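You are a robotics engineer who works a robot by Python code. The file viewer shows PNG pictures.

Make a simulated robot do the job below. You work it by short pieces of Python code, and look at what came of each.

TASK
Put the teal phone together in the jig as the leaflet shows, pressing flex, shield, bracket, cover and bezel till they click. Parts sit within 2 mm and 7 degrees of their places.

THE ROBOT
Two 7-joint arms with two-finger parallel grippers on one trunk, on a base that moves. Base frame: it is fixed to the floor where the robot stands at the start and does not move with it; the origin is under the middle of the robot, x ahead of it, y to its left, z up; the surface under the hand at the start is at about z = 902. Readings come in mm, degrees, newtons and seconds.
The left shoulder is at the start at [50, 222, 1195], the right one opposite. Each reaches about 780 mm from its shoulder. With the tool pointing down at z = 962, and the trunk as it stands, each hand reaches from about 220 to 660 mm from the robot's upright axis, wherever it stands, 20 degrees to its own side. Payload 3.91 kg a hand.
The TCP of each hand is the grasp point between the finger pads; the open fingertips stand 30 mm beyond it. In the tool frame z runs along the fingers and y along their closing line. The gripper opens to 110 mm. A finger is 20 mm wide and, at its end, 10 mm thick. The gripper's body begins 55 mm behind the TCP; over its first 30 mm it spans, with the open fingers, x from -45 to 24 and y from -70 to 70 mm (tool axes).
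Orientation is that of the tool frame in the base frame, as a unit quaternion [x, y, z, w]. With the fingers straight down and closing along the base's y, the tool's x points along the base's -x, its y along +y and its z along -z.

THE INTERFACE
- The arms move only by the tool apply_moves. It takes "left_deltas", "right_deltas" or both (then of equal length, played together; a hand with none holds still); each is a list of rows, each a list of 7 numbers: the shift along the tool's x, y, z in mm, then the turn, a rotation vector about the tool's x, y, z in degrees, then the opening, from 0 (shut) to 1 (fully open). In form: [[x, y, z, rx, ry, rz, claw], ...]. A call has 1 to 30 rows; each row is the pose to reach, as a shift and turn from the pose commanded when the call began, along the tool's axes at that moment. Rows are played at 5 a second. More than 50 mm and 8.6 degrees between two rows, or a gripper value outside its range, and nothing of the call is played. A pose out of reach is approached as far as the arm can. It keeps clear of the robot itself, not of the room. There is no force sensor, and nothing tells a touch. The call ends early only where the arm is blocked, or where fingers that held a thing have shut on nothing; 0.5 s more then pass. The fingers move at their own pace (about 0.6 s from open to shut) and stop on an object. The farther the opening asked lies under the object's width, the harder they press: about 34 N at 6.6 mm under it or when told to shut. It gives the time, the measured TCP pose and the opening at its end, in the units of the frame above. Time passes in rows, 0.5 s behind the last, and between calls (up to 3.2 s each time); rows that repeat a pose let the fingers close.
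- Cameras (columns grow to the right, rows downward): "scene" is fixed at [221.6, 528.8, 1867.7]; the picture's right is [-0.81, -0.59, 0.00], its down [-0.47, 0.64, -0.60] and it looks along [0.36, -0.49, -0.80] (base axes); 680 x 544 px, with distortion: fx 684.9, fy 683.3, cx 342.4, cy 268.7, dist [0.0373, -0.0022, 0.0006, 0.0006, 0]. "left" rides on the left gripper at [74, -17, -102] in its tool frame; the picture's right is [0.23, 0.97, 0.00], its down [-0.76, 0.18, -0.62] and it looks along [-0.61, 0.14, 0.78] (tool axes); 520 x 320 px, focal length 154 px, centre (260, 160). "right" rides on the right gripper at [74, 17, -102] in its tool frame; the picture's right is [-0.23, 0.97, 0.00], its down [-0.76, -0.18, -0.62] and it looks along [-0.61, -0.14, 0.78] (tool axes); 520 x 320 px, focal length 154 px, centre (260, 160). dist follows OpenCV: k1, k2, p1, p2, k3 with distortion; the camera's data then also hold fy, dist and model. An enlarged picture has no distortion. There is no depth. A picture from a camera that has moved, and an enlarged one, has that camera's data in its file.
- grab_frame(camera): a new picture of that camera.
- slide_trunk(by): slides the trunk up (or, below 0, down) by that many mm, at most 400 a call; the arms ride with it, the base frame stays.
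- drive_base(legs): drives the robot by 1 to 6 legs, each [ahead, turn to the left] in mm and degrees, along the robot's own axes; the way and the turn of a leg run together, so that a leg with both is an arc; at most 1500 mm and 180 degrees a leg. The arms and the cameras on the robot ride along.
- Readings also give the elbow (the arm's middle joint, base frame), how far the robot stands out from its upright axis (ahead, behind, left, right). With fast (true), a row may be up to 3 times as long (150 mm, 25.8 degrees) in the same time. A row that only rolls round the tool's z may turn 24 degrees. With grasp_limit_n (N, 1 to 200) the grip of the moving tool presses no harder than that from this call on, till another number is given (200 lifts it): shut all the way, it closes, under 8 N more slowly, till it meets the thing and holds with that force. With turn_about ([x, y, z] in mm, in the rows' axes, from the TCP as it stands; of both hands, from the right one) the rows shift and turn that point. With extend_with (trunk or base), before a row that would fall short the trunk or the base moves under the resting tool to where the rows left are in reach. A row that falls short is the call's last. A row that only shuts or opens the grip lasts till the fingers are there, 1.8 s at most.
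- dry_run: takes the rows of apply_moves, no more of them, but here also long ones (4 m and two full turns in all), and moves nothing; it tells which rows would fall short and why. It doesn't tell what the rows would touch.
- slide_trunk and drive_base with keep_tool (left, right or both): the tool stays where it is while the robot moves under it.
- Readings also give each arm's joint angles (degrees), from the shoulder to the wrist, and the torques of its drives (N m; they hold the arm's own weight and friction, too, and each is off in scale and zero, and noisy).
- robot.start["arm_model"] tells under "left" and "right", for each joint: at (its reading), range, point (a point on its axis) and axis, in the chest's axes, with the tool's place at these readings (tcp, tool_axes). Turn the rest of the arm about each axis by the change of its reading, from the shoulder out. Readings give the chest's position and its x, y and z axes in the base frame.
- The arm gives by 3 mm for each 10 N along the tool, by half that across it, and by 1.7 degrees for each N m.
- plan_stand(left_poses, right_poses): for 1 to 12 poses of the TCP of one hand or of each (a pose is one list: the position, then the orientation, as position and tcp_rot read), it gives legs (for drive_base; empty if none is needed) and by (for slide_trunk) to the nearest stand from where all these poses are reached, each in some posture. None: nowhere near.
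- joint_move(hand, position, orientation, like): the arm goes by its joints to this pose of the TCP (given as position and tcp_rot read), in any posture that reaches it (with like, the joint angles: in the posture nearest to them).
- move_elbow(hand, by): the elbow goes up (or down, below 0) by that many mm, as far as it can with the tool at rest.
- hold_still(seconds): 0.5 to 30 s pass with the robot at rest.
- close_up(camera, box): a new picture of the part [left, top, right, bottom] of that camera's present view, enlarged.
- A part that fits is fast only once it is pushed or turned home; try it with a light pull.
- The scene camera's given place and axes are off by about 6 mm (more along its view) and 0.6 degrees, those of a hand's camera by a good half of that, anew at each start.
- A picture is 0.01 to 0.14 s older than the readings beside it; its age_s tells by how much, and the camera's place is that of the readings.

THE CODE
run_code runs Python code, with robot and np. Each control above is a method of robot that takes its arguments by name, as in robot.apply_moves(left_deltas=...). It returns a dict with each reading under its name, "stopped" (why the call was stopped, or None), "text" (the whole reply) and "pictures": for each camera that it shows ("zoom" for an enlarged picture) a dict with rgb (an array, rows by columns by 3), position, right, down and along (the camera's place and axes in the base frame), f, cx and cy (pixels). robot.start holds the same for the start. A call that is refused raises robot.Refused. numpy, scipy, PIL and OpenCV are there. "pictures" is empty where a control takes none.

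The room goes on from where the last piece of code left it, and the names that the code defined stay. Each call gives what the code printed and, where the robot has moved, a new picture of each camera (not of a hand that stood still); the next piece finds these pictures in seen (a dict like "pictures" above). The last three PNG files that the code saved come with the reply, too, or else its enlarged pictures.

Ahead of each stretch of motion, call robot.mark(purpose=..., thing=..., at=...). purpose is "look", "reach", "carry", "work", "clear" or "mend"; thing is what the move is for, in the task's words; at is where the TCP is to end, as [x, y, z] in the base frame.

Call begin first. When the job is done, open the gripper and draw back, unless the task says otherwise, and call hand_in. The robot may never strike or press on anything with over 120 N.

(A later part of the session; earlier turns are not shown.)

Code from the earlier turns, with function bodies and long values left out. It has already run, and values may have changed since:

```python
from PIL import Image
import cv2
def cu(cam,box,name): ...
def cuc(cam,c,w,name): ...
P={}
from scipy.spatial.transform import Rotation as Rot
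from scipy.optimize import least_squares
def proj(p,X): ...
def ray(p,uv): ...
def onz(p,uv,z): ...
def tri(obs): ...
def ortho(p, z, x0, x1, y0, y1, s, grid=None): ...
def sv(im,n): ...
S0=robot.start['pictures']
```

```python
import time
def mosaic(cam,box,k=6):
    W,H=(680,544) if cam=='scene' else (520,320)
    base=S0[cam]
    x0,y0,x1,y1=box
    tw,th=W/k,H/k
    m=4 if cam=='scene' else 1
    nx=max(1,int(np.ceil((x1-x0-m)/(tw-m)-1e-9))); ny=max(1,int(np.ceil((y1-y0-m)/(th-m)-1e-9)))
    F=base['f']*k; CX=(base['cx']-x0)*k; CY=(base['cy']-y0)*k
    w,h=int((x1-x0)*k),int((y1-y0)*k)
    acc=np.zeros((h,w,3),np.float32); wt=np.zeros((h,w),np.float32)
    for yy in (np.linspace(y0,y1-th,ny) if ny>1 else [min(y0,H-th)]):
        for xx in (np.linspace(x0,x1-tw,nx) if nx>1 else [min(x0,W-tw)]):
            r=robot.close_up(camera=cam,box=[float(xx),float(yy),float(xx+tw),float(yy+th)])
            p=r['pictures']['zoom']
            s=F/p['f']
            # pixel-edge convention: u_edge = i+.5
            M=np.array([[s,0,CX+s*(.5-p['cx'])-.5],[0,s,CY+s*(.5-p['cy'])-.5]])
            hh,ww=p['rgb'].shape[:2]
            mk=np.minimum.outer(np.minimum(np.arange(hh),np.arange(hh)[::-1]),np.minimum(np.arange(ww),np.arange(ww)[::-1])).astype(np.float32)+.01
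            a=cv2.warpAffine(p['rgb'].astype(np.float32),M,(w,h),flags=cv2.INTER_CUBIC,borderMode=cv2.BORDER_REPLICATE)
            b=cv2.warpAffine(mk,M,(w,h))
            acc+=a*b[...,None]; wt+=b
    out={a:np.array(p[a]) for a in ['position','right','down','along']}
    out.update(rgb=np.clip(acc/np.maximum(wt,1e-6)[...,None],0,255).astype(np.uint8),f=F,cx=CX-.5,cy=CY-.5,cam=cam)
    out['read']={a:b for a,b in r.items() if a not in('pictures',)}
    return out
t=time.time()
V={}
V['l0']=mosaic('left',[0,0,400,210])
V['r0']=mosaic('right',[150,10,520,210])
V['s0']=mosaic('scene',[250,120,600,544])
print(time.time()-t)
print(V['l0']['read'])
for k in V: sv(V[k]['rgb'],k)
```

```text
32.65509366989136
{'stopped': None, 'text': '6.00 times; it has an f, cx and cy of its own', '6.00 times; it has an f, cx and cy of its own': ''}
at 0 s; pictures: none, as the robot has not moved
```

View /workdir/runs/start0/l0.png

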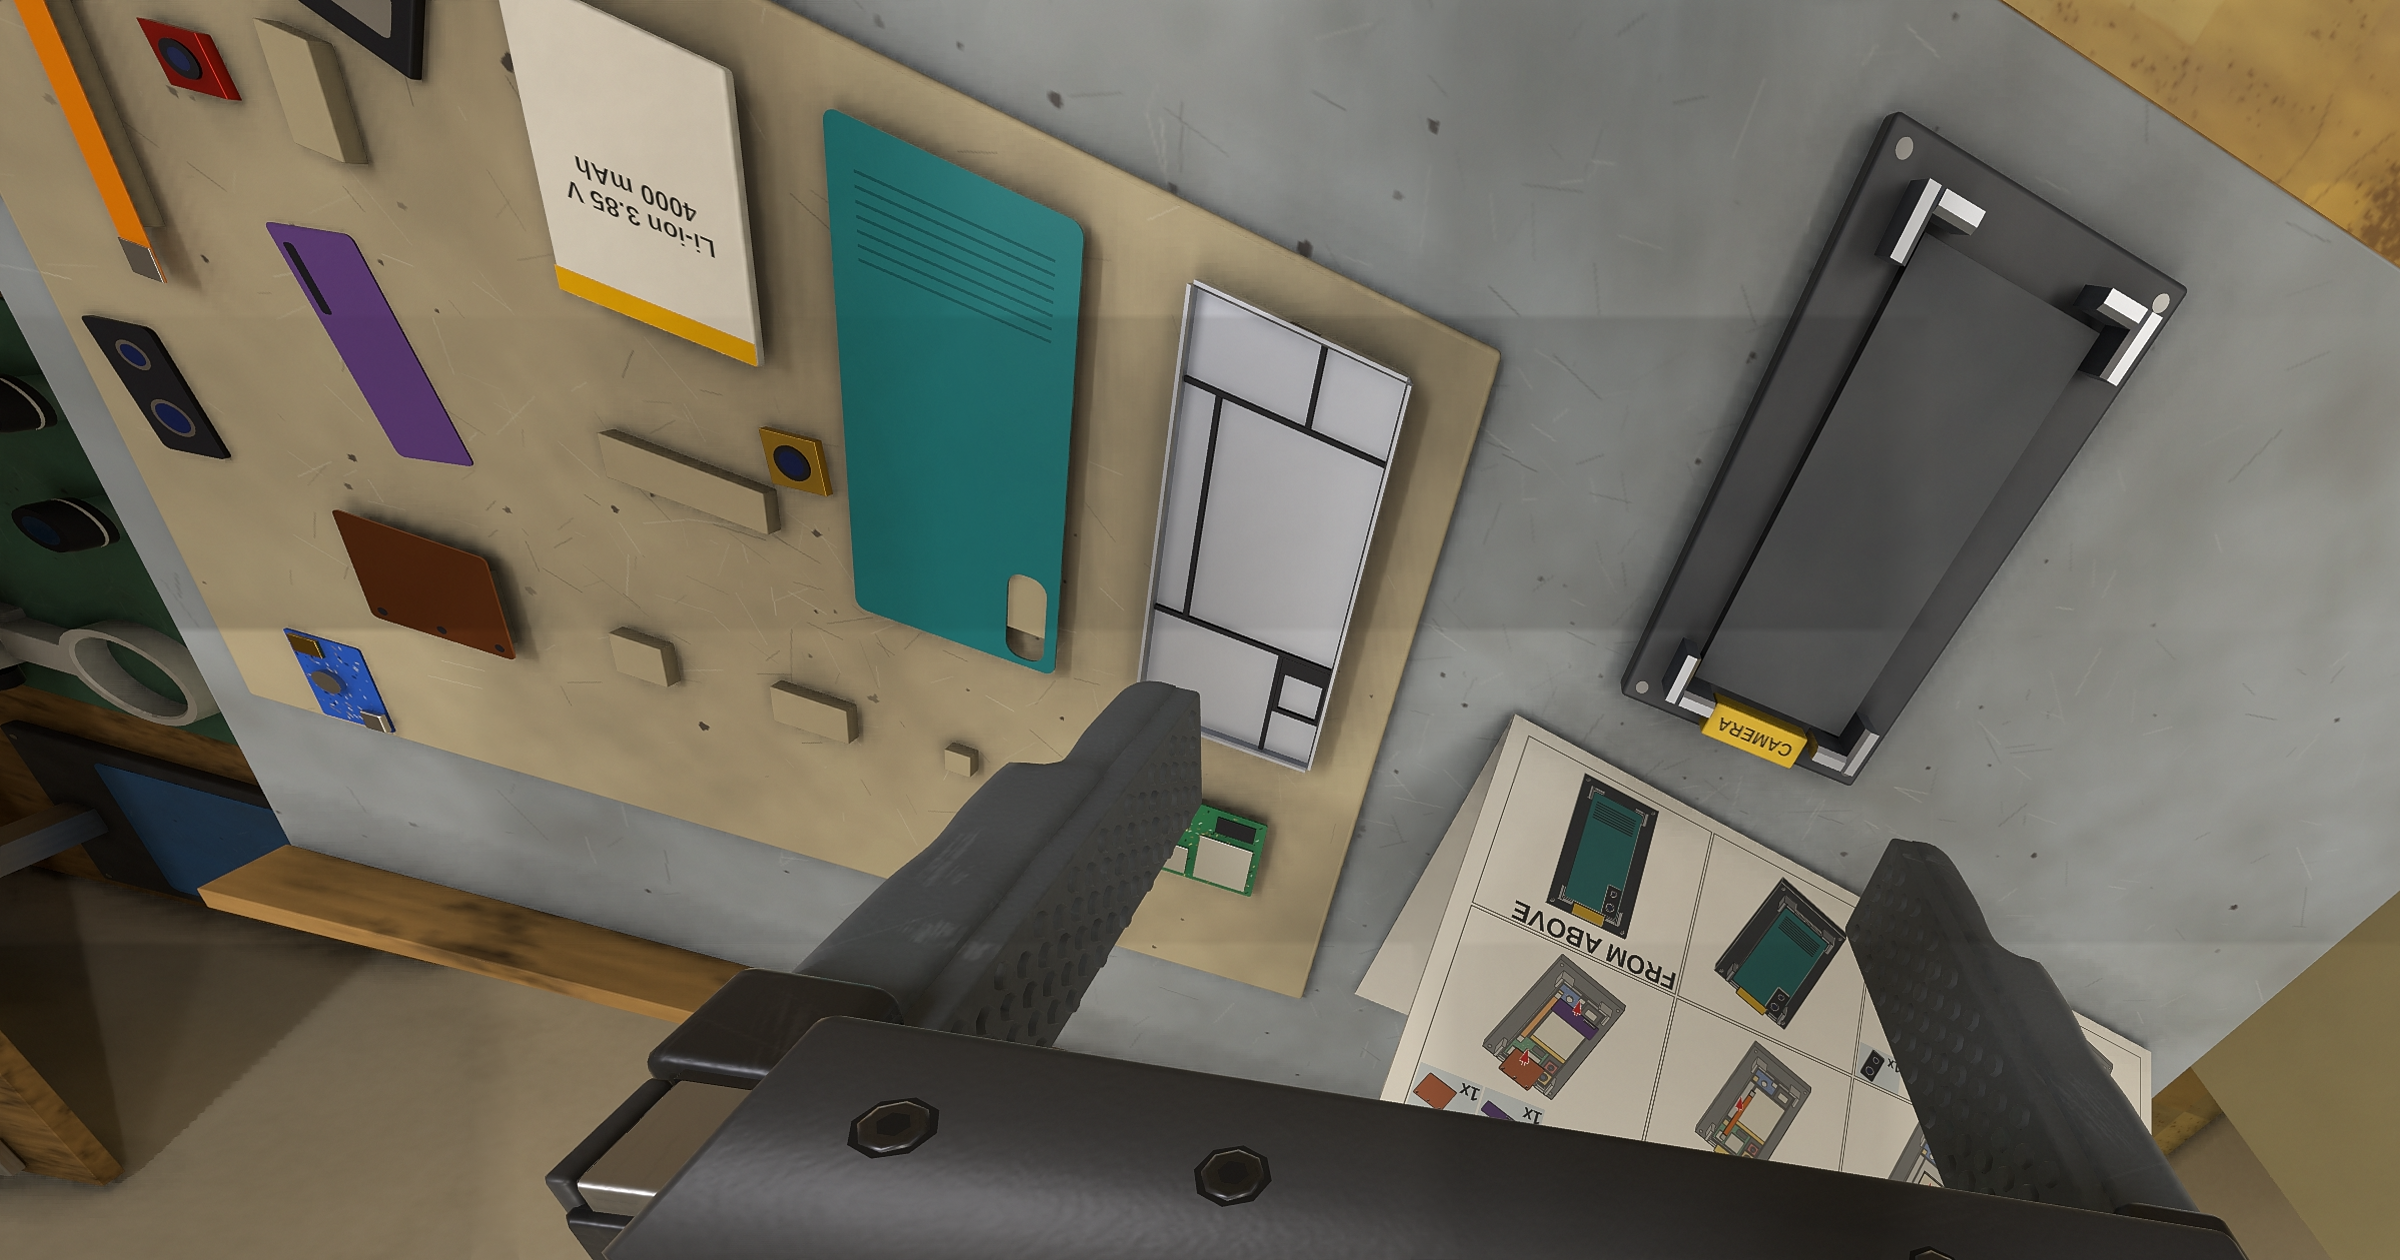

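View /workdir/runs/start0/r0.png

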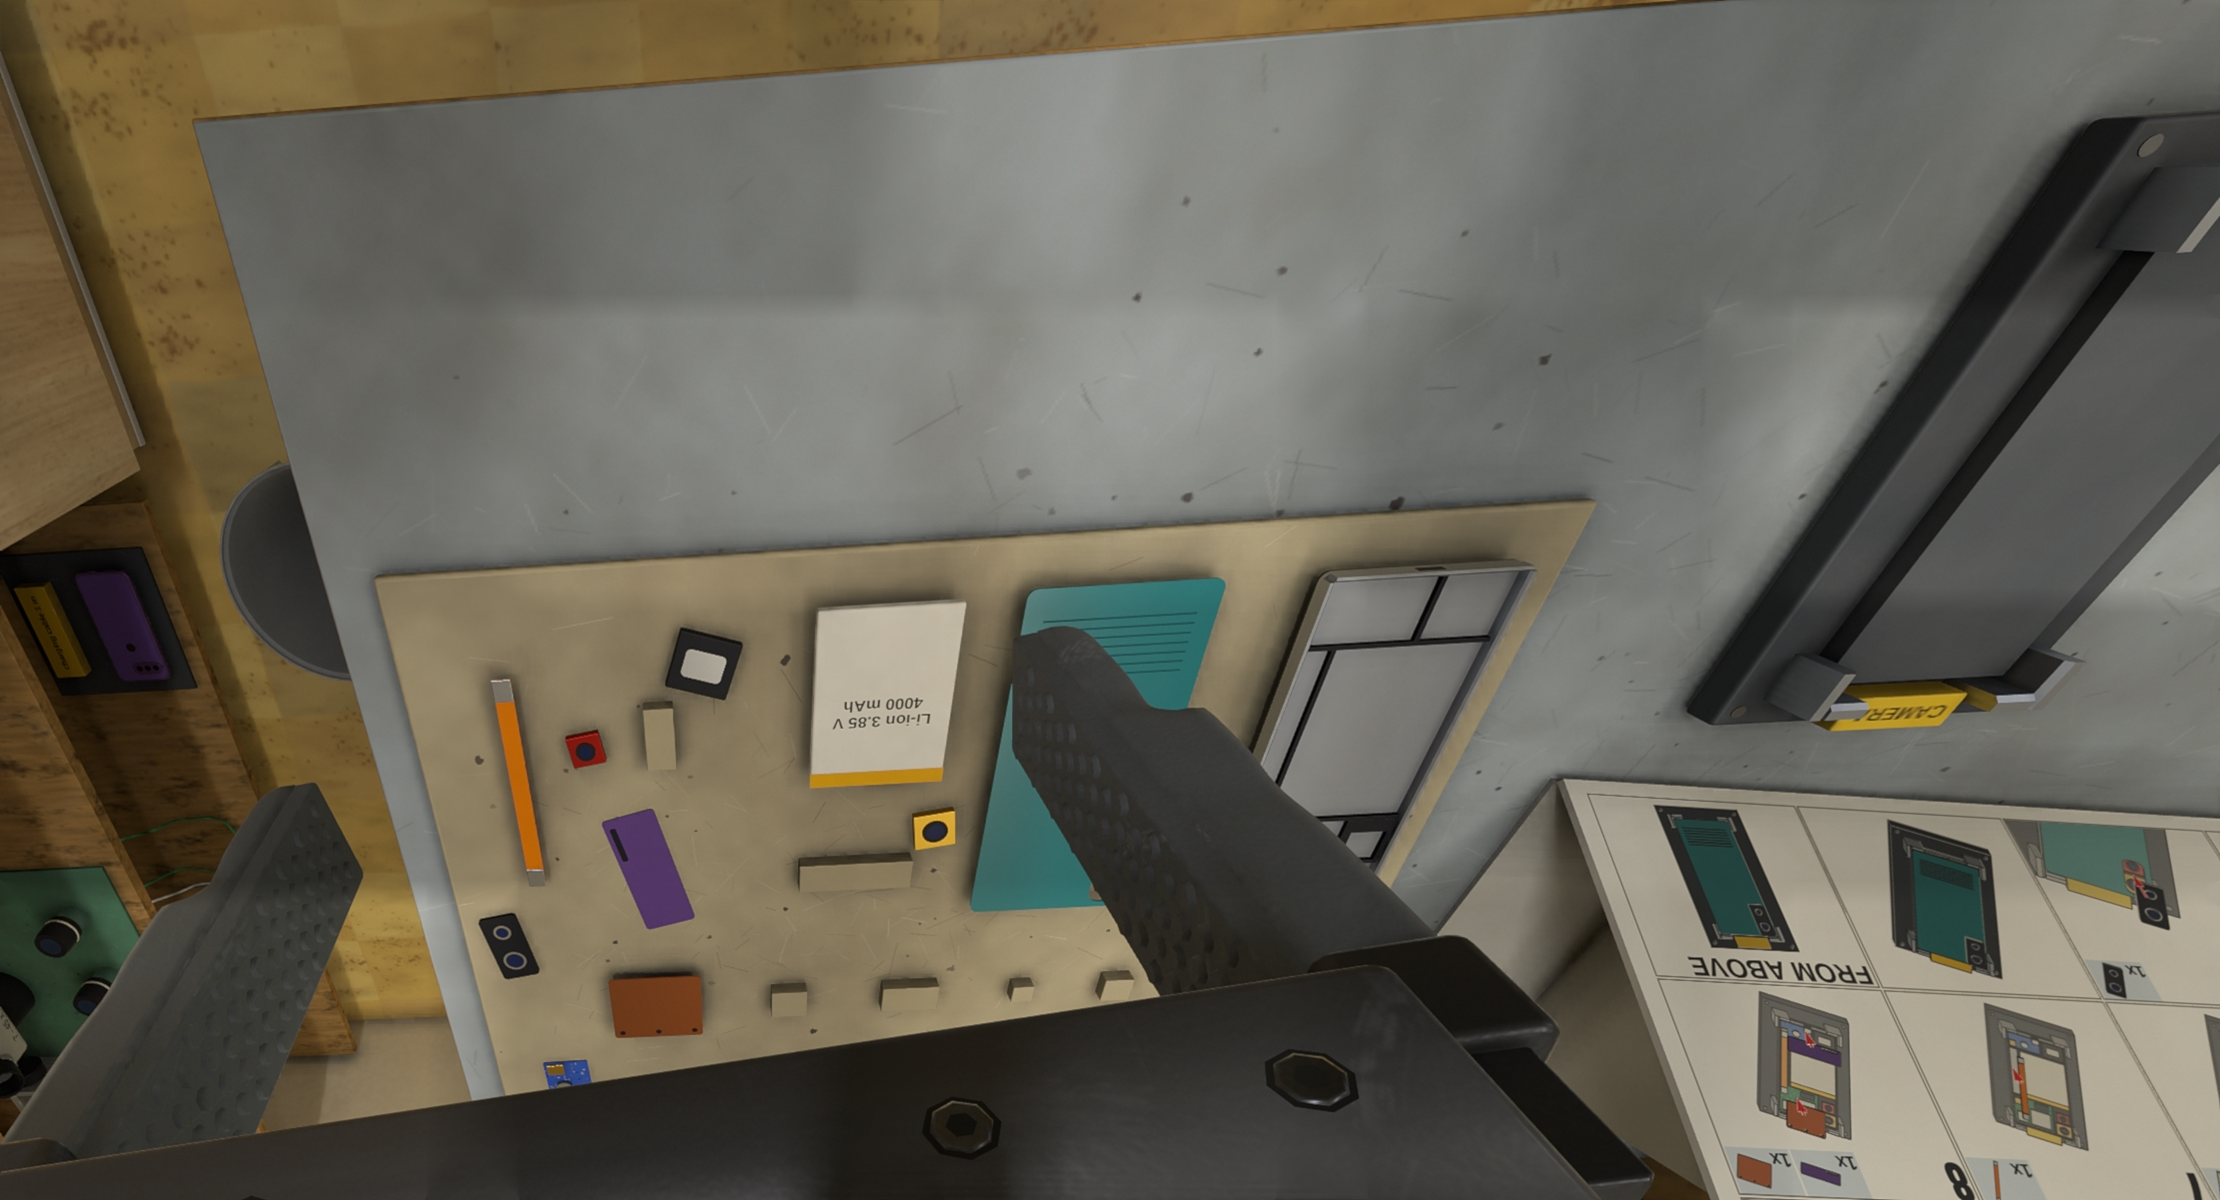

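View /workdir/runs/start0/s0.png

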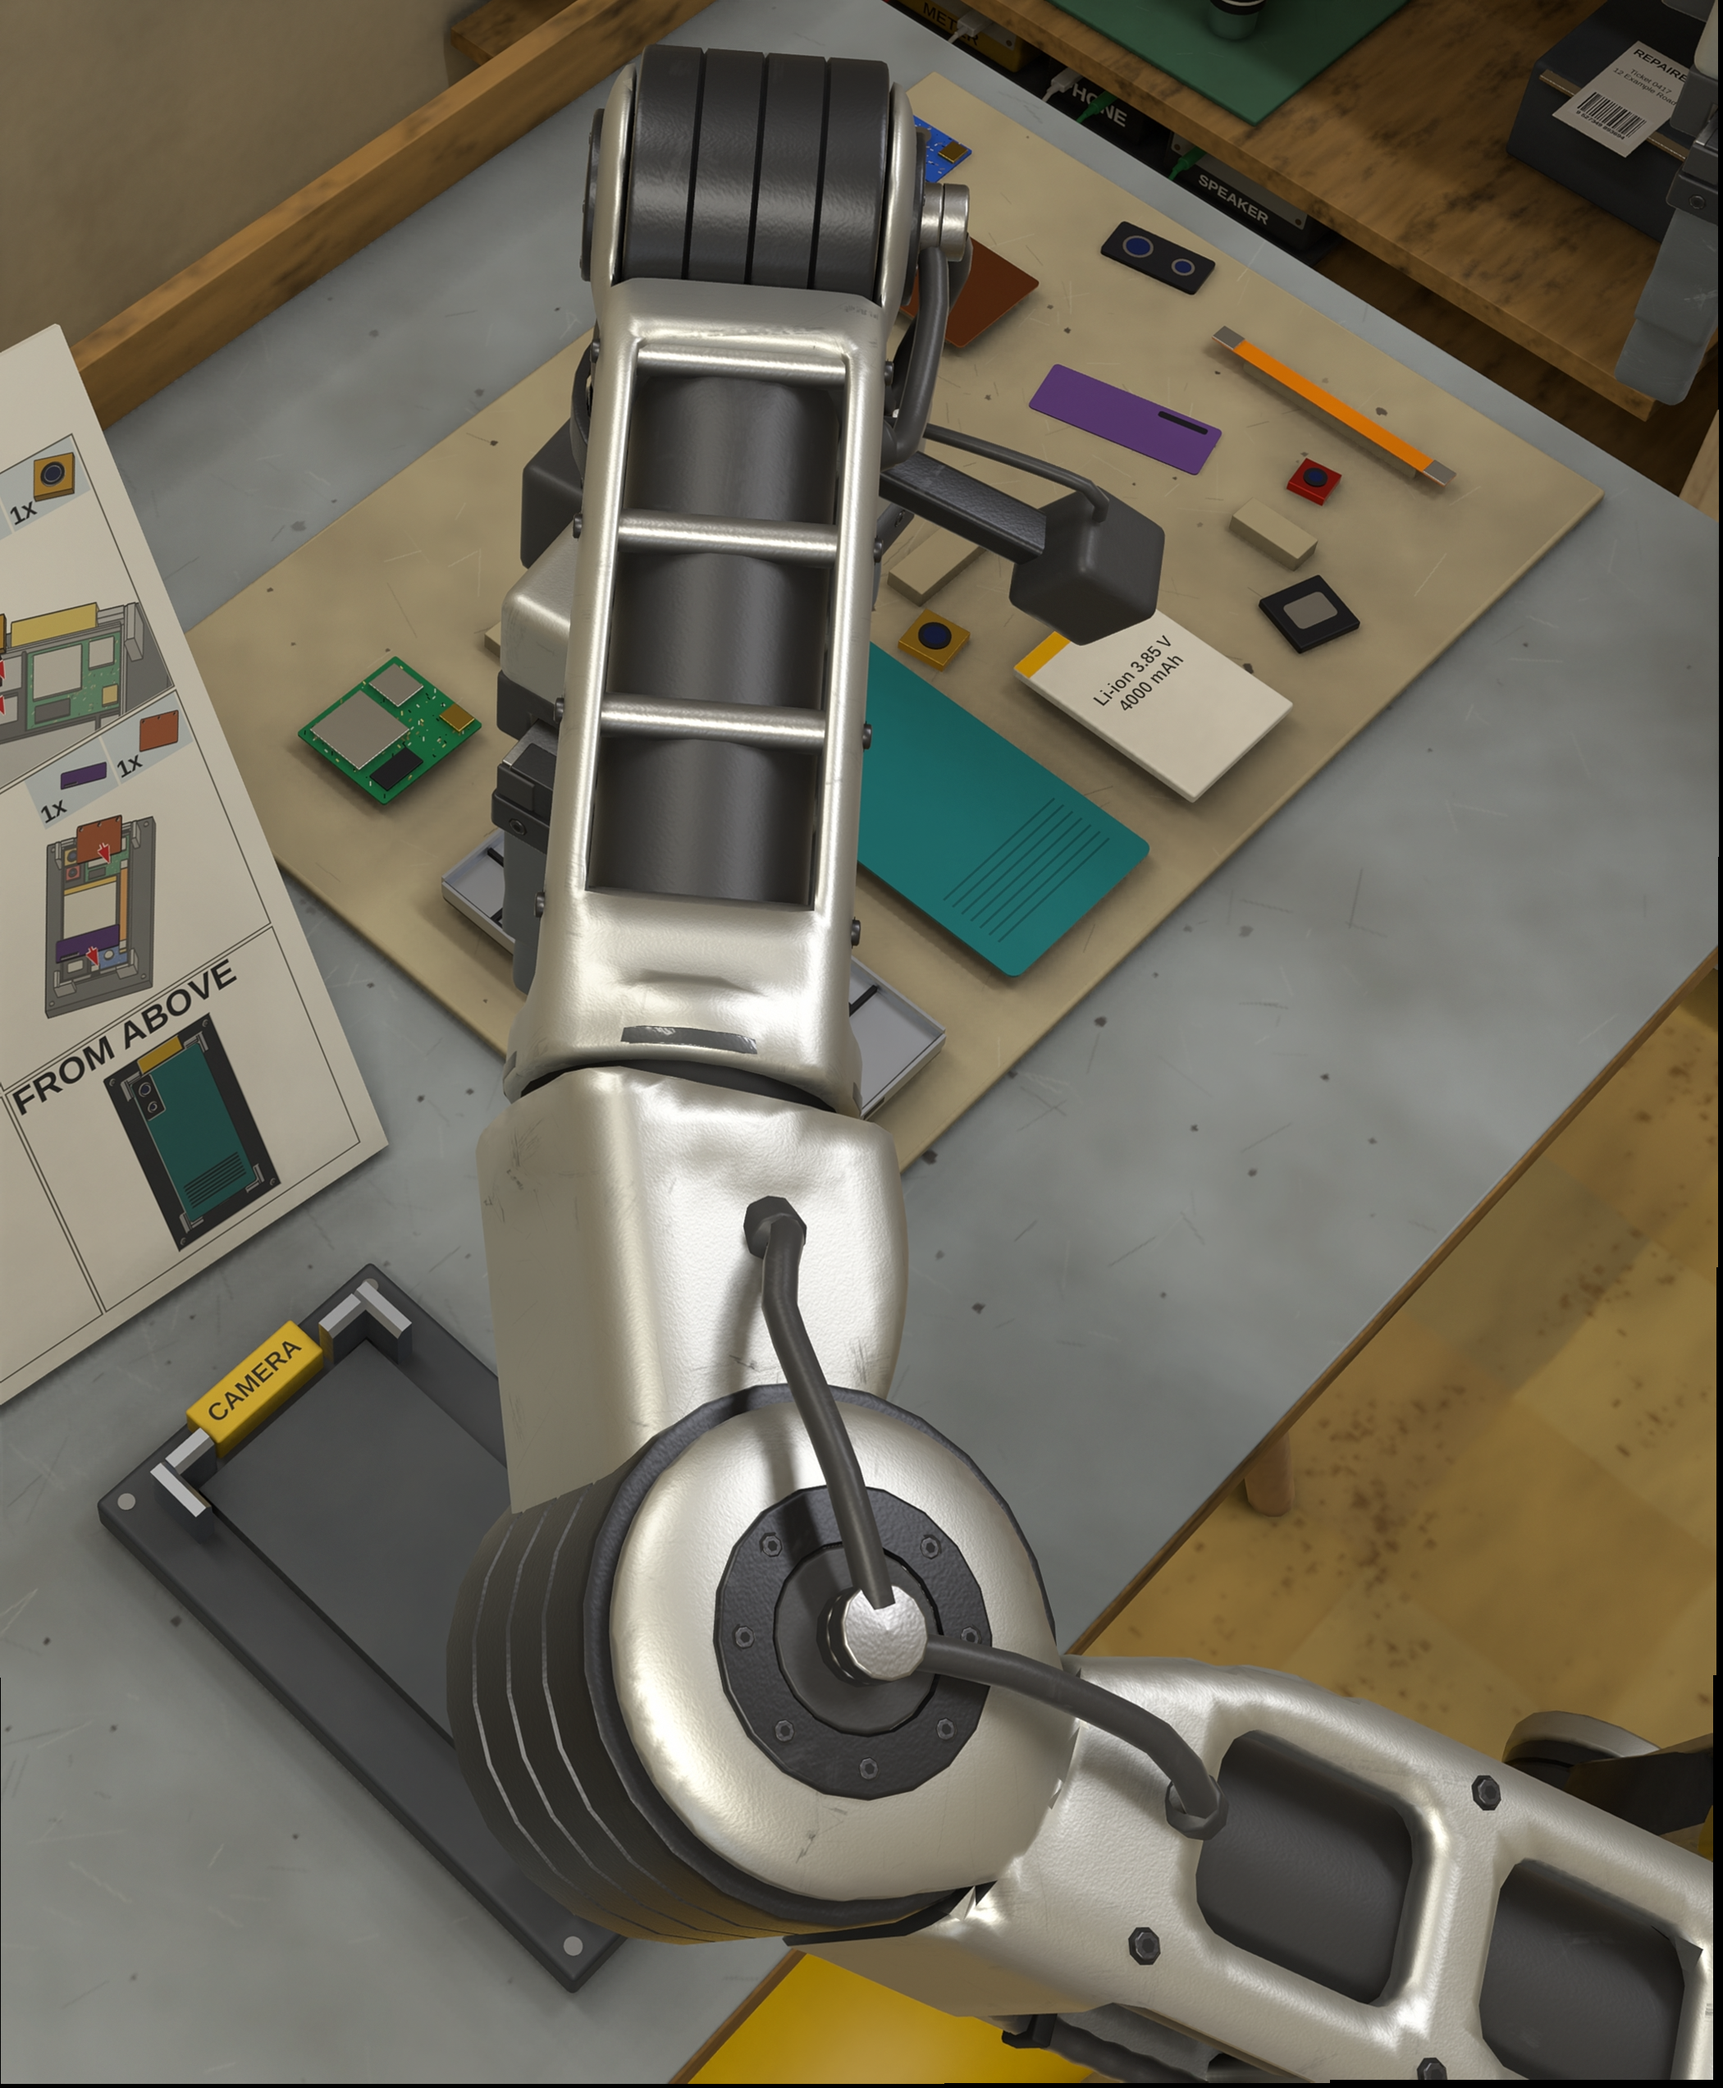

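```python
k_s=2100/1736
C={ 'matc':dict(l0=(1500,353),r0=(1594,501)),
'scrFR':dict(l0=(1642,687),r0=(1738,712)),
'scrNR':dict(l0=(1904,148),r0=(2151,145)),
'scrNL':dict(l0=(2161,302),s0=(577,1959)),
'ycam':dict(l0=(791,463),r0=(935,831),s0=(941,639)),
'rcam':dict(l0=(180,57),r0=(586,751),s0=(1325,480)),
'bz1':dict(l0=(132,354),r0=(502,933),s0=(1191,268)),
'bz2':dict(l0=(172,417),r0=(514,960),s0=(1146,248)),
't1':dict(l0=(1303,247),r0=(1397,503),s0=(936,1167)),
't2':dict(l0=(1055,99),r0=(1187,497),s0=(1108,1028)),
't3':dict(l0=(1433,126),r0=(1544,359),s0=(985,1317)),
'm1':dict(l0=(704,726),r0=(813,1031)),
'm2':dict(l0=(352,457),r0=(615,942),s0=(1075,332)),
'leaf':dict(l0=(1515,714),r0=(1562,779),s0=(391,1153)),
't4':dict(l0=(1698,461),r0=(1802,496)),
't5':dict(l0=(1465,705),r0=(1478,772),s0=(373,992)),
}
for c in C.values():
    if 's0' in c: c['s0']=tuple((np.array(c['s0'])+.5)*k_s-.5)
def Rof(p):
    M=np.stack([p['right'],p['down'],p['along']],1); u,_,vt=np.linalg.svd(M); return u@vt
def setpose(p,R,t):
    p['right'],p['down'],p['along']=R[:,0].copy(),R[:,1].copy(),R[:,2].copy(); p['position']=np.array(t,float)
def withpose(p,R,t):
    q={k:p[k] for k in('f','cx','cy')}; setpose(q,R,t); return q
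for k in V: V[k]['nom']=(Rof(V[k]),V[k]['position'].copy())
names=list(C); vs=['l0','r0','s0']
X0=np.array([tri([(V[k],uv) for k,uv in C[n].items()])[0] for n in names])
def f(x):
    r=[]; ps={}
    for i,k in enumerate(vs):
        d=x[6*i:6*i+6]; R,t=V[k]['nom']
        ps[k]=withpose(V[k],Rot.from_rotvec(np.radians(d[3:])).as_matrix()@R,t+d[:3])
        s=(6,.6) if k=='s0' else (3,.35)
        r+=list(d[:3]/s[0])+list(d[3:]/s[1])
    X=x[18:].reshape(-1,3)
    for n,Xi in zip(names,X):
        for k,uv in C[n].items(): r+=list((proj(ps[k],Xi)-uv)/1.)
        if n[0]=='t': r.append((Xi[2]-902)/.2)
    return np.array(r)
s=least_squares(f,np.r_[np.zeros(18),X0.ravel()],loss='soft_l1')
print(np.round(s.x[:18].reshape(3,6),2),np.abs(s.fun).max())
for n,Xi in zip(names,s.x[18:].reshape(-1,3)): print(n,np.round(Xi,1))
for i,k in enumerate(vs):
    d=s.x[6*i:6*i+6]; R,t=V[k]['nom']; setpose(V[k],Rot.from_rotvec(np.radians(d[3:])).as_matrix()@R,t+d[:3])
```

```text
[[ 0.34  2.71  2.27 -0.18 -0.44 -0.16]
 [-0.48 -1.71 -1.94  0.12 -0.06  0.44]
 [ 0.57 -2.24 -1.79  0.07  0.26 -0.56]] 97.1294110031181
matc [427.4  57.2 905.9]
scrFR [529.4 138.5 919.2]
scrNR [345.7 169.2 918. ]
scrNL [362.4 268.9 920.4]
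ycam [ 519.8 -193.9  913.6]
rcam [ 442.2 -342.1  913.7]
bz1 [ 535.7 -413.   911.8]
bz2 [ 555.6 -413.1  911.2]
t1 [413. -13. 902.]
t2 [393.3 -91.7 902. ]
t3 [372.8  25.  902. ]
m1 [ 646.6 -265.8  909.1]
m2 [ 556.9 -358.6  909.1]
leaf [557.8  88.7 908.1]
t4 [444.9 137.5 902. ]
t5 [582.3  64.7 902. ]
at 0 s; pictures: none, as the robot has not moved
```

```python
for n,Xi in zip(names,s.x[18:].reshape(-1,3)):
    print(n,{k:np.round(proj(V[k],Xi)-uv,1).tolist() for k,uv in C[n].items()})
```

```text
matc {'l0': [-0.1, 0.1], 'r0': [0.0, -0.2]}
scrFR {'l0': [0.2, -0.2], 'r0': [-0.0, 0.3]}
scrNR {'l0': [-0.0, 0.0], 'r0': [0.0, -0.0]}
scrNL {'l0': [-0.0, -0.0], 's0': [-0.0, -0.0]}
ycam {'l0': [0.4, -0.4], 'r0': [-0.1, 0.4], 's0': [0.1, -0.2]}
rcam {'l0': [-0.2, 0.1], 'r0': [-0.1, 0.2], 's0': [-0.0, 0.5]}
bz1 {'l0': [-0.1, 0.3], 'r0': [0.0, -0.2], 's0': [0.1, 0.1]}
bz2 {'l0': [0.3, -0.2], 'r0': [0.1, 0.1], 's0': [0.2, -0.3]}
t1 {'l0': [1.8, 0.3], 'r0': [-0.3, -0.9], 's0': [0.2, -1.2]}
t2 {'l0': [-0.0, 0.2], 'r0': [-0.2, 0.0], 's0': [0.1, 0.3]}
t3 {'l0': [-0.3, -0.4], 'r0': [0.2, 0.5], 's0': [-0.2, 0.2]}
m1 {'l0': [-0.1, 0.3], 'r0': [0.1, -0.4]}
m2 {'l0': [-0.2, -0.2], 'r0': [0.0, -0.2], 's0': [-0.4, 0.0]}
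leaf {'l0': [-0.0, -1.6], 'r0': [0.2, -1.1], 's0': [-0.9, -0.9]}
t4 {'l0': [0.3, 0.0], 'r0': [-0.3, -0.1]}
t5 {'l0': [-10.7, 39.4], 'r0': [0.4, 51.5], 's0': [0.8, 97.1]}
at 0 s; pictures: none, as the robot has not moved
```

```python
del C['t5']; names=list(C)
X0=np.array([tri([(V[k],uv) for k,uv in C[n].items()])[0] for n in names])
s=least_squares(f,np.r_[np.zeros(18),X0.ravel()])
print(np.round(s.x[:18].reshape(3,6),2),np.abs(s.fun).max())
for n,Xi in zip(names,s.x[18:].reshape(-1,3)): print(n,np.round(Xi,1))
for i,k in enumerate(vs):
    d=s.x[6*i:6*i+6]; R,t=V[k]['nom']; setpose(V[k],Rot.from_rotvec(np.radians(d[3:])).as_matrix()@R,t+d[:3])
for k in vs: sv(ortho(V[k],906,250,750,-480,400,2,50),'o_'+k)
```

```text
[[ 0.61  2.64  1.4  -0.26 -0.22 -0.23]
 [-0.42 -1.33 -1.54  0.06  0.19  0.36]
 [-0.76 -5.24  0.31  0.25  0.23 -0.62]] 1.4053716323194294
matc [426.1  56.6 905.7]
scrFR [528.1 137.6 918.5]
scrNR [344.8 168.4 918.1]
scrNL [361.5 268.2 919.9]
ycam [ 518.3 -194.3  913.3]
rcam [ 440.5 -342.3  913.5]
bz1 [ 533.9 -413.3  911.3]
bz2 [ 553.8 -413.5  910.7]
t1 [411.7 -13.6 902. ]
t2 [391.9 -92.  902. ]
t3 [371.5  24.5 902. ]
m1 [ 644.8 -266.4  908.1]
m2 [ 555.1 -359.   908.5]
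leaf [556.8  87.8 907.6]
t4 [443.6 136.5 902. ]
at 0 s; pictures: o_l0.png, o_r0.png, o_s0.png
```

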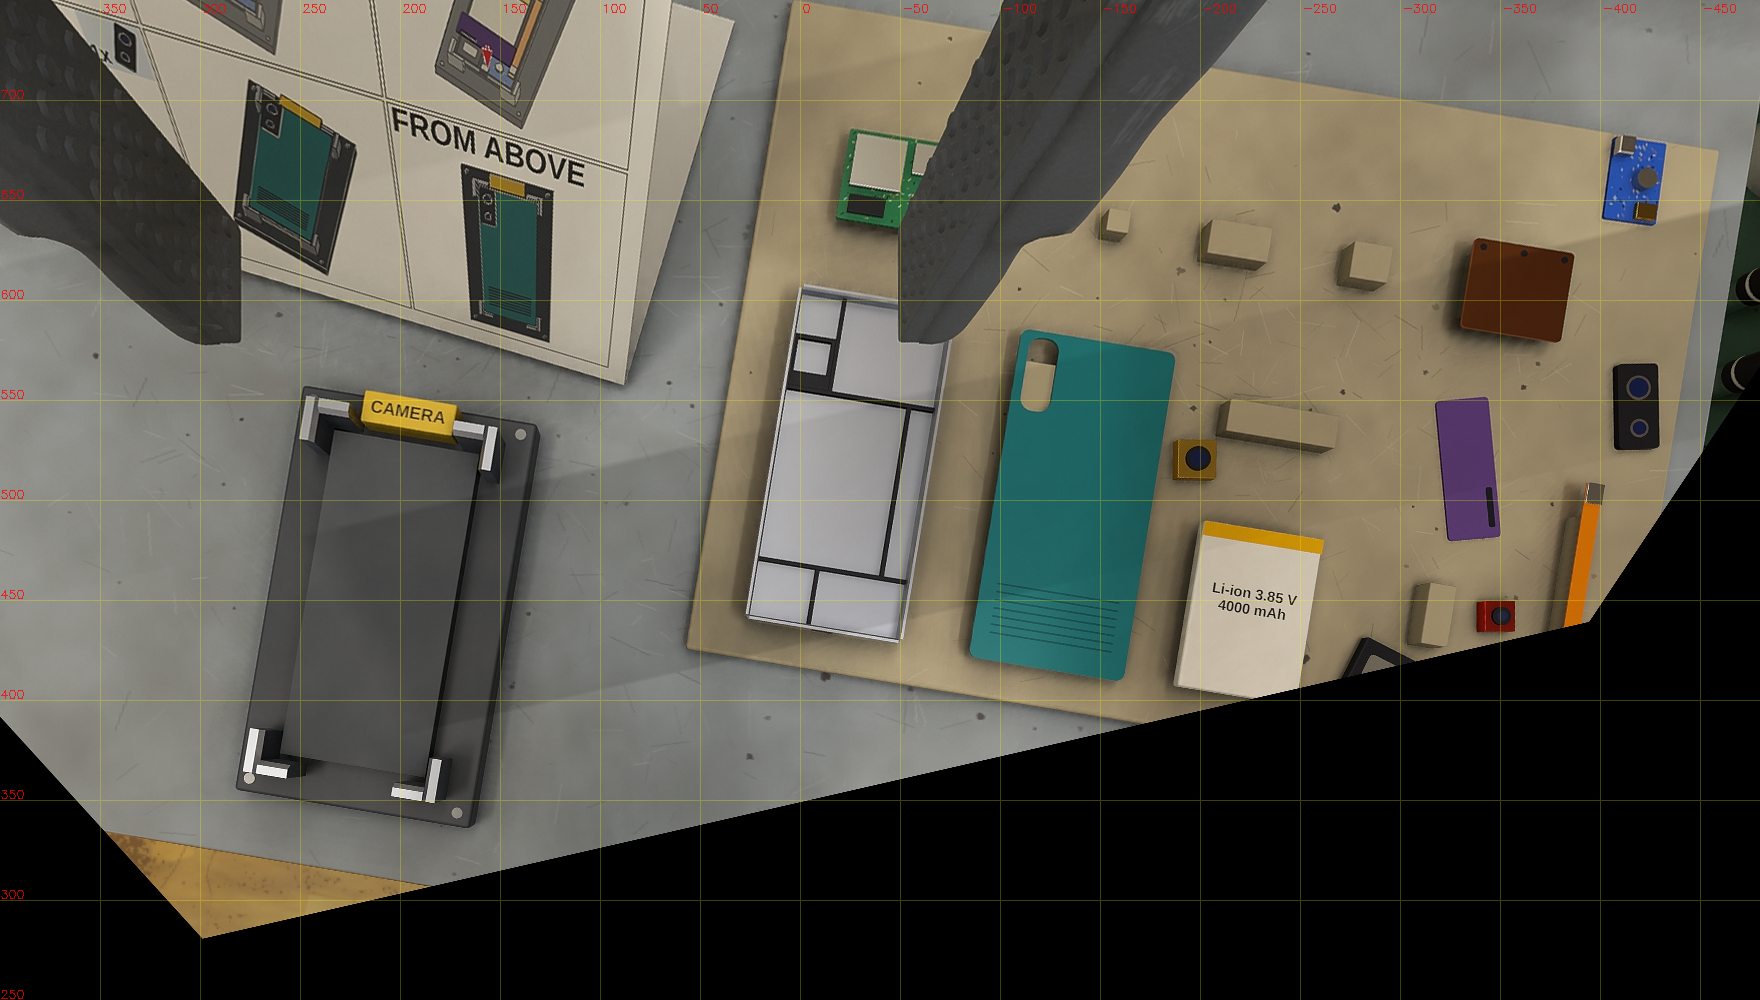

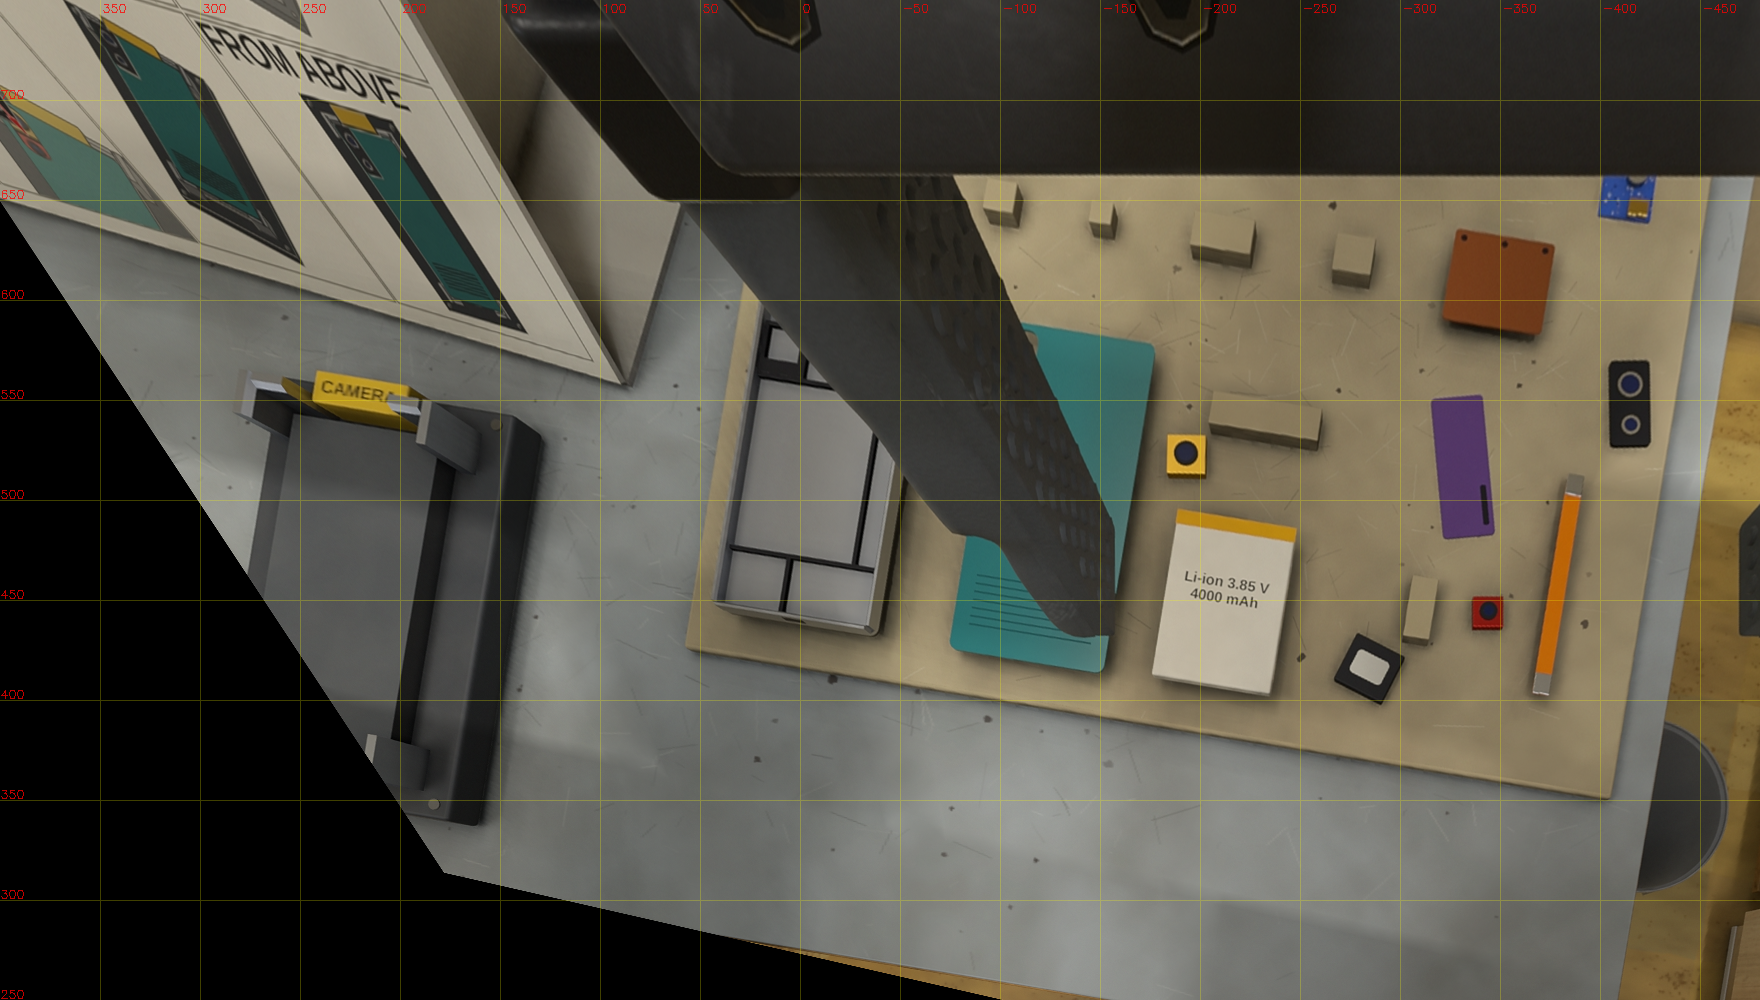

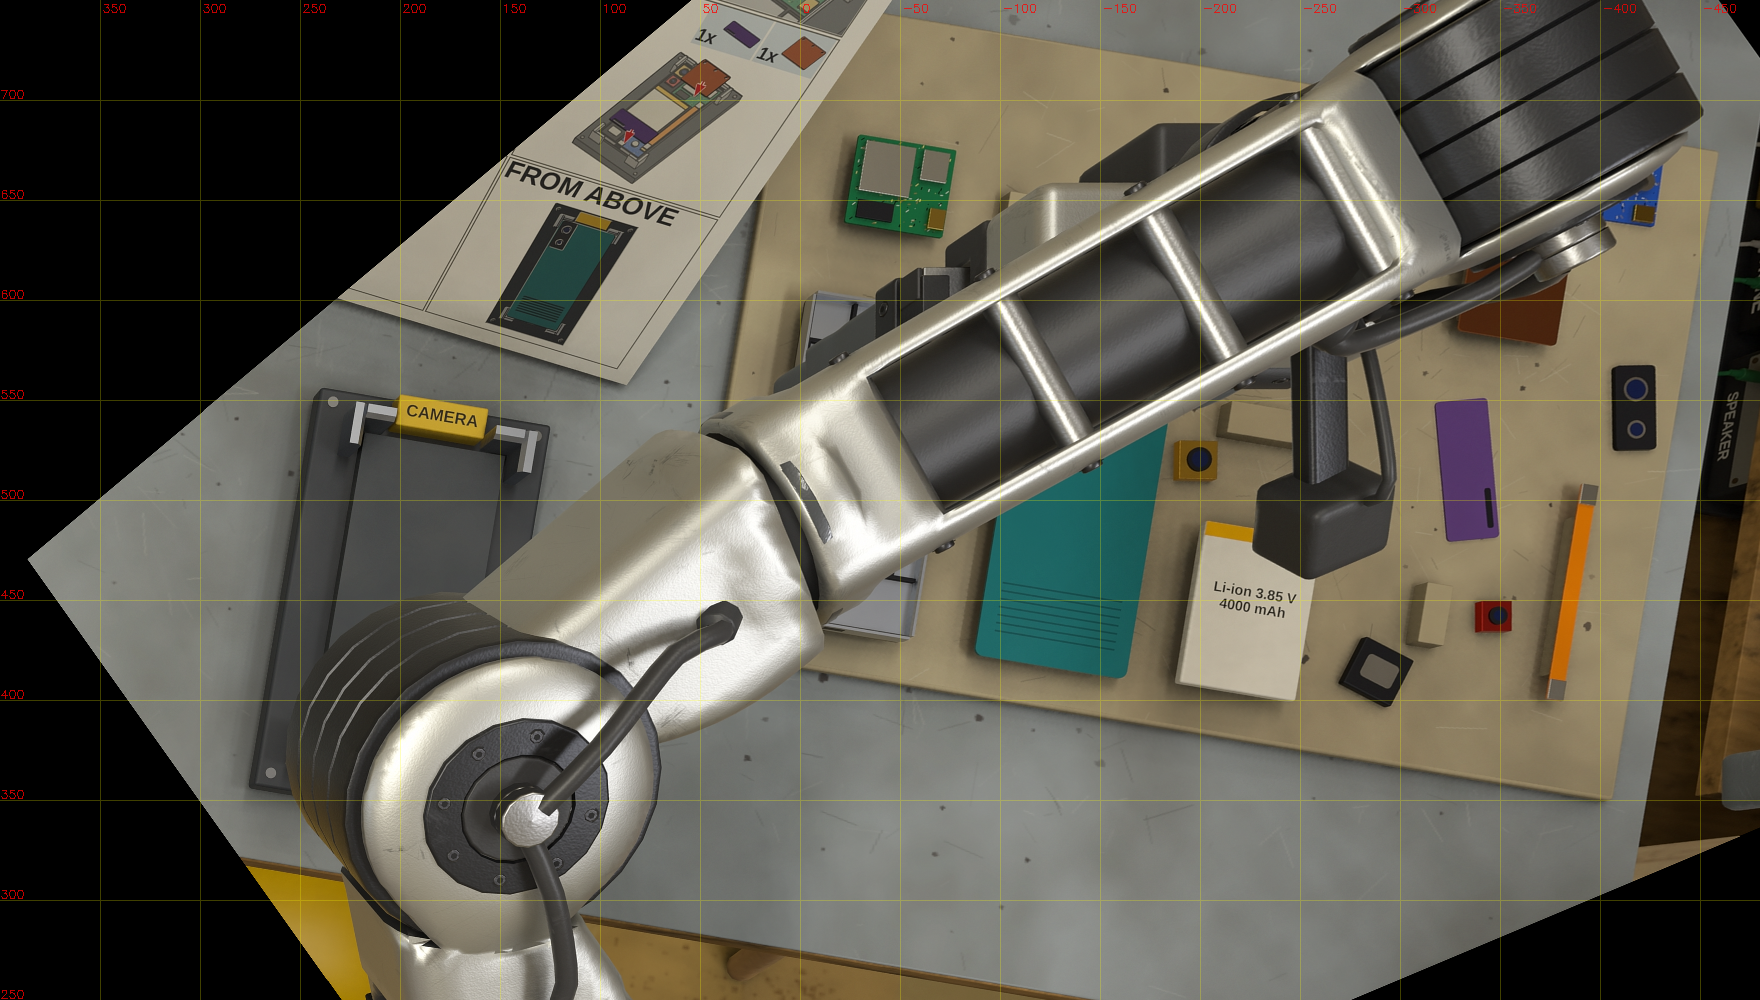

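```python
from scipy.sparse import lil_matrix
ZP={'t':902.,'m':906.}
MATP=np.array([[426,56.6],[751,3],[675,-458],[351,-405]],np.float32)
PS=5.  # px per mm
def patch(p,c,z,half,s=PS):
    n=int(round(2*half*s))+1; g=np.linspace(-half,half,n)
    X,Y=np.meshgrid(c[0]+g,c[1]+g,indexing='ij')
    P3=np.stack([X,Y,np.full_like(X,z)],-1)
    if (P3[n//2,n//2]-p['position'])@p['along']<20: return None
    uv=proj(p,P3).astype(np.float32); h,w=p['rgb'].shape[:2]
    if uv[...,0].min()<2 or uv[...,1].min()<2 or uv[...,0].max()>w-12 or uv[...,1].max()>h-12: return None
    if 'lg' not in p: p['lg']=cv2.GaussianBlur(np.log(p['rgb'].astype(np.float32).mean(2)+5),(0,0),.7)
    return cv2.remap(p['lg'],uv[...,0],uv[...,1],cv2.INTER_LINEAR)
def hp(a,s=PS): return cv2.GaussianBlur(a,(0,0),.3*s)-cv2.GaussianBlur(a,(0,0),1.8*s)
FE=[]  # features
def plane_of(x,y):
    d=cv2.pointPolygonTest(MATP,(float(x),float(y)),True)
    if d>9: return 'm'
    if d<-11 and x>275+.165*y+9 and y>-400 and x<760: return 't'
def detect(k,box=(230,760,-460,450),mind=9):
    p=V[k]; n0=len(FE); s=3
    for pl in 'tm':
        o=ortho(p,ZP[pl],*box,s).astype(np.float32)
        g=np.log(o.mean(2)+5); h=hp(g,s)
        b=cv2.medianBlur(o.astype(np.uint8),11).astype(np.float32)
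        rb=(b[...,0]+1)/(b[...,2]+1); gr=(b[...,1]+1)/(b[...,0]+1); br=b.mean(2)
        ok=(br>75)&(br<200)&(((rb>1.2)&(rb<1.75)&(gr>.8)&(gr<.97)) if pl=='m' else ((rb>.85)&(rb<1.1)&(gr>.96)&(gr<1.1)))
        ok=cv2.morphologyEx(ok.astype(np.uint8),cv2.MORPH_CLOSE,np.ones((19,19),np.uint8))
        ok=cv2.erode(ok,np.ones((16*s+1,16*s+1),np.uint8))
        e=cv2.cornerMinEigenVal(h,5*s,ksize=3)*ok
        pts=cv2.goodFeaturesToTrack(h,260,1e-4,mind*s,mask=ok,blockSize=5*s)
        if pts is None: continue
        for (c,r) in pts[:,0]:
            x=box[1]-(r+.5)/s; y=box[3]-(c+.5)/s
            if plane_of(x,y)!=pl: continue
            if any(np.hypot(*(F['xy']-(x,y)))<mind*.8 for F in FE): continue
            a=patch(p,(x,y),ZP[pl],5)
            if a is None or hp(a).std()<.004: continue
            FE.append(dict(pl=pl,xy=np.array([x,y]),ref=k,obs={k:proj(p,[x,y,ZP[pl]])}))
    return len(FE)-n0
def subpk(m):
    i,j=np.unravel_index(m.argmax(),m.shape)
    if i in(0,m.shape[0]-1) or j in(0,m.shape[1]-1): return None
    g=np.array([m[i+1,j]-m[i-1,j],m[i,j+1]-m[i,j-1]])/2
    c=(m[i+1,j+1]+m[i-1,j-1]-m[i+1,j-1]-m[i-1,j+1])/4
    H=np.array([[m[i+1,j]+m[i-1,j]-2*m[i,j],c],[c,m[i,j+1]+m[i,j-1]-2*m[i,j]]])
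    ev=np.linalg.eigvalsh(-H)
    if ev[0]<.15*ev[1]: return None
    return np.array([i,j])-np.linalg.solve(H,g),m[i,j]
def match(k,rad=3,th=.72):
    p=V[k]; n=0
    for F in FE:
        if F['ref']==k: continue
        F['obs'].pop(k,None)
        z=ZP[F['pl']]; pr=V[F['ref']]
        b=patch(p,F['xy'],z,7+rad)
        if b is None: continue
        a=patch(pr,onz(pr,F['obs'][F['ref']],z),z,7)
        if a is None: continue
        m=cv2.matchTemplate(hp(b)[10:-10,10:-10],hp(a)[10:-10,10:-10],cv2.TM_CCOEFF_NORMED)
        r=subpk(m)
        if r is None or r[1]<th: continue
        d=r[0]/PS-rad
        F['obs'][k]=proj(p,[*(F['xy']+d),z]); n+=1
    return n
HE0={}
for h,(t,r,d,a) in dict(left=([74,-17,-102],None,None,None),right=([74,17,-102],None,None,None)).items():
    Rt=Rot.from_quat(robot.start[h+'_tcp_rot']).as_matrix()
    print(h,np.round(Rt.T@Rof(S0[h]),4))
print(detect('l0'),detect('r0'))
for k in vs: print(k,match(k))
```

```text
left [[ 2.254e-01 -7.611e-01 -6.082e-01]
 [ 9.743e-01  1.764e-01  1.403e-01]
 [ 6.000e-04 -6.242e-01  7.813e-01]]
right [[-2.262e-01 -7.629e-01 -6.057e-01]
 [ 9.741e-01 -1.772e-01 -1.406e-01]
 [-1.000e-04 -6.218e-01  7.832e-01]]
451 139
l0 13
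r0 82
s0 81
at 0 s; pictures: none, as the robot has not moved
```

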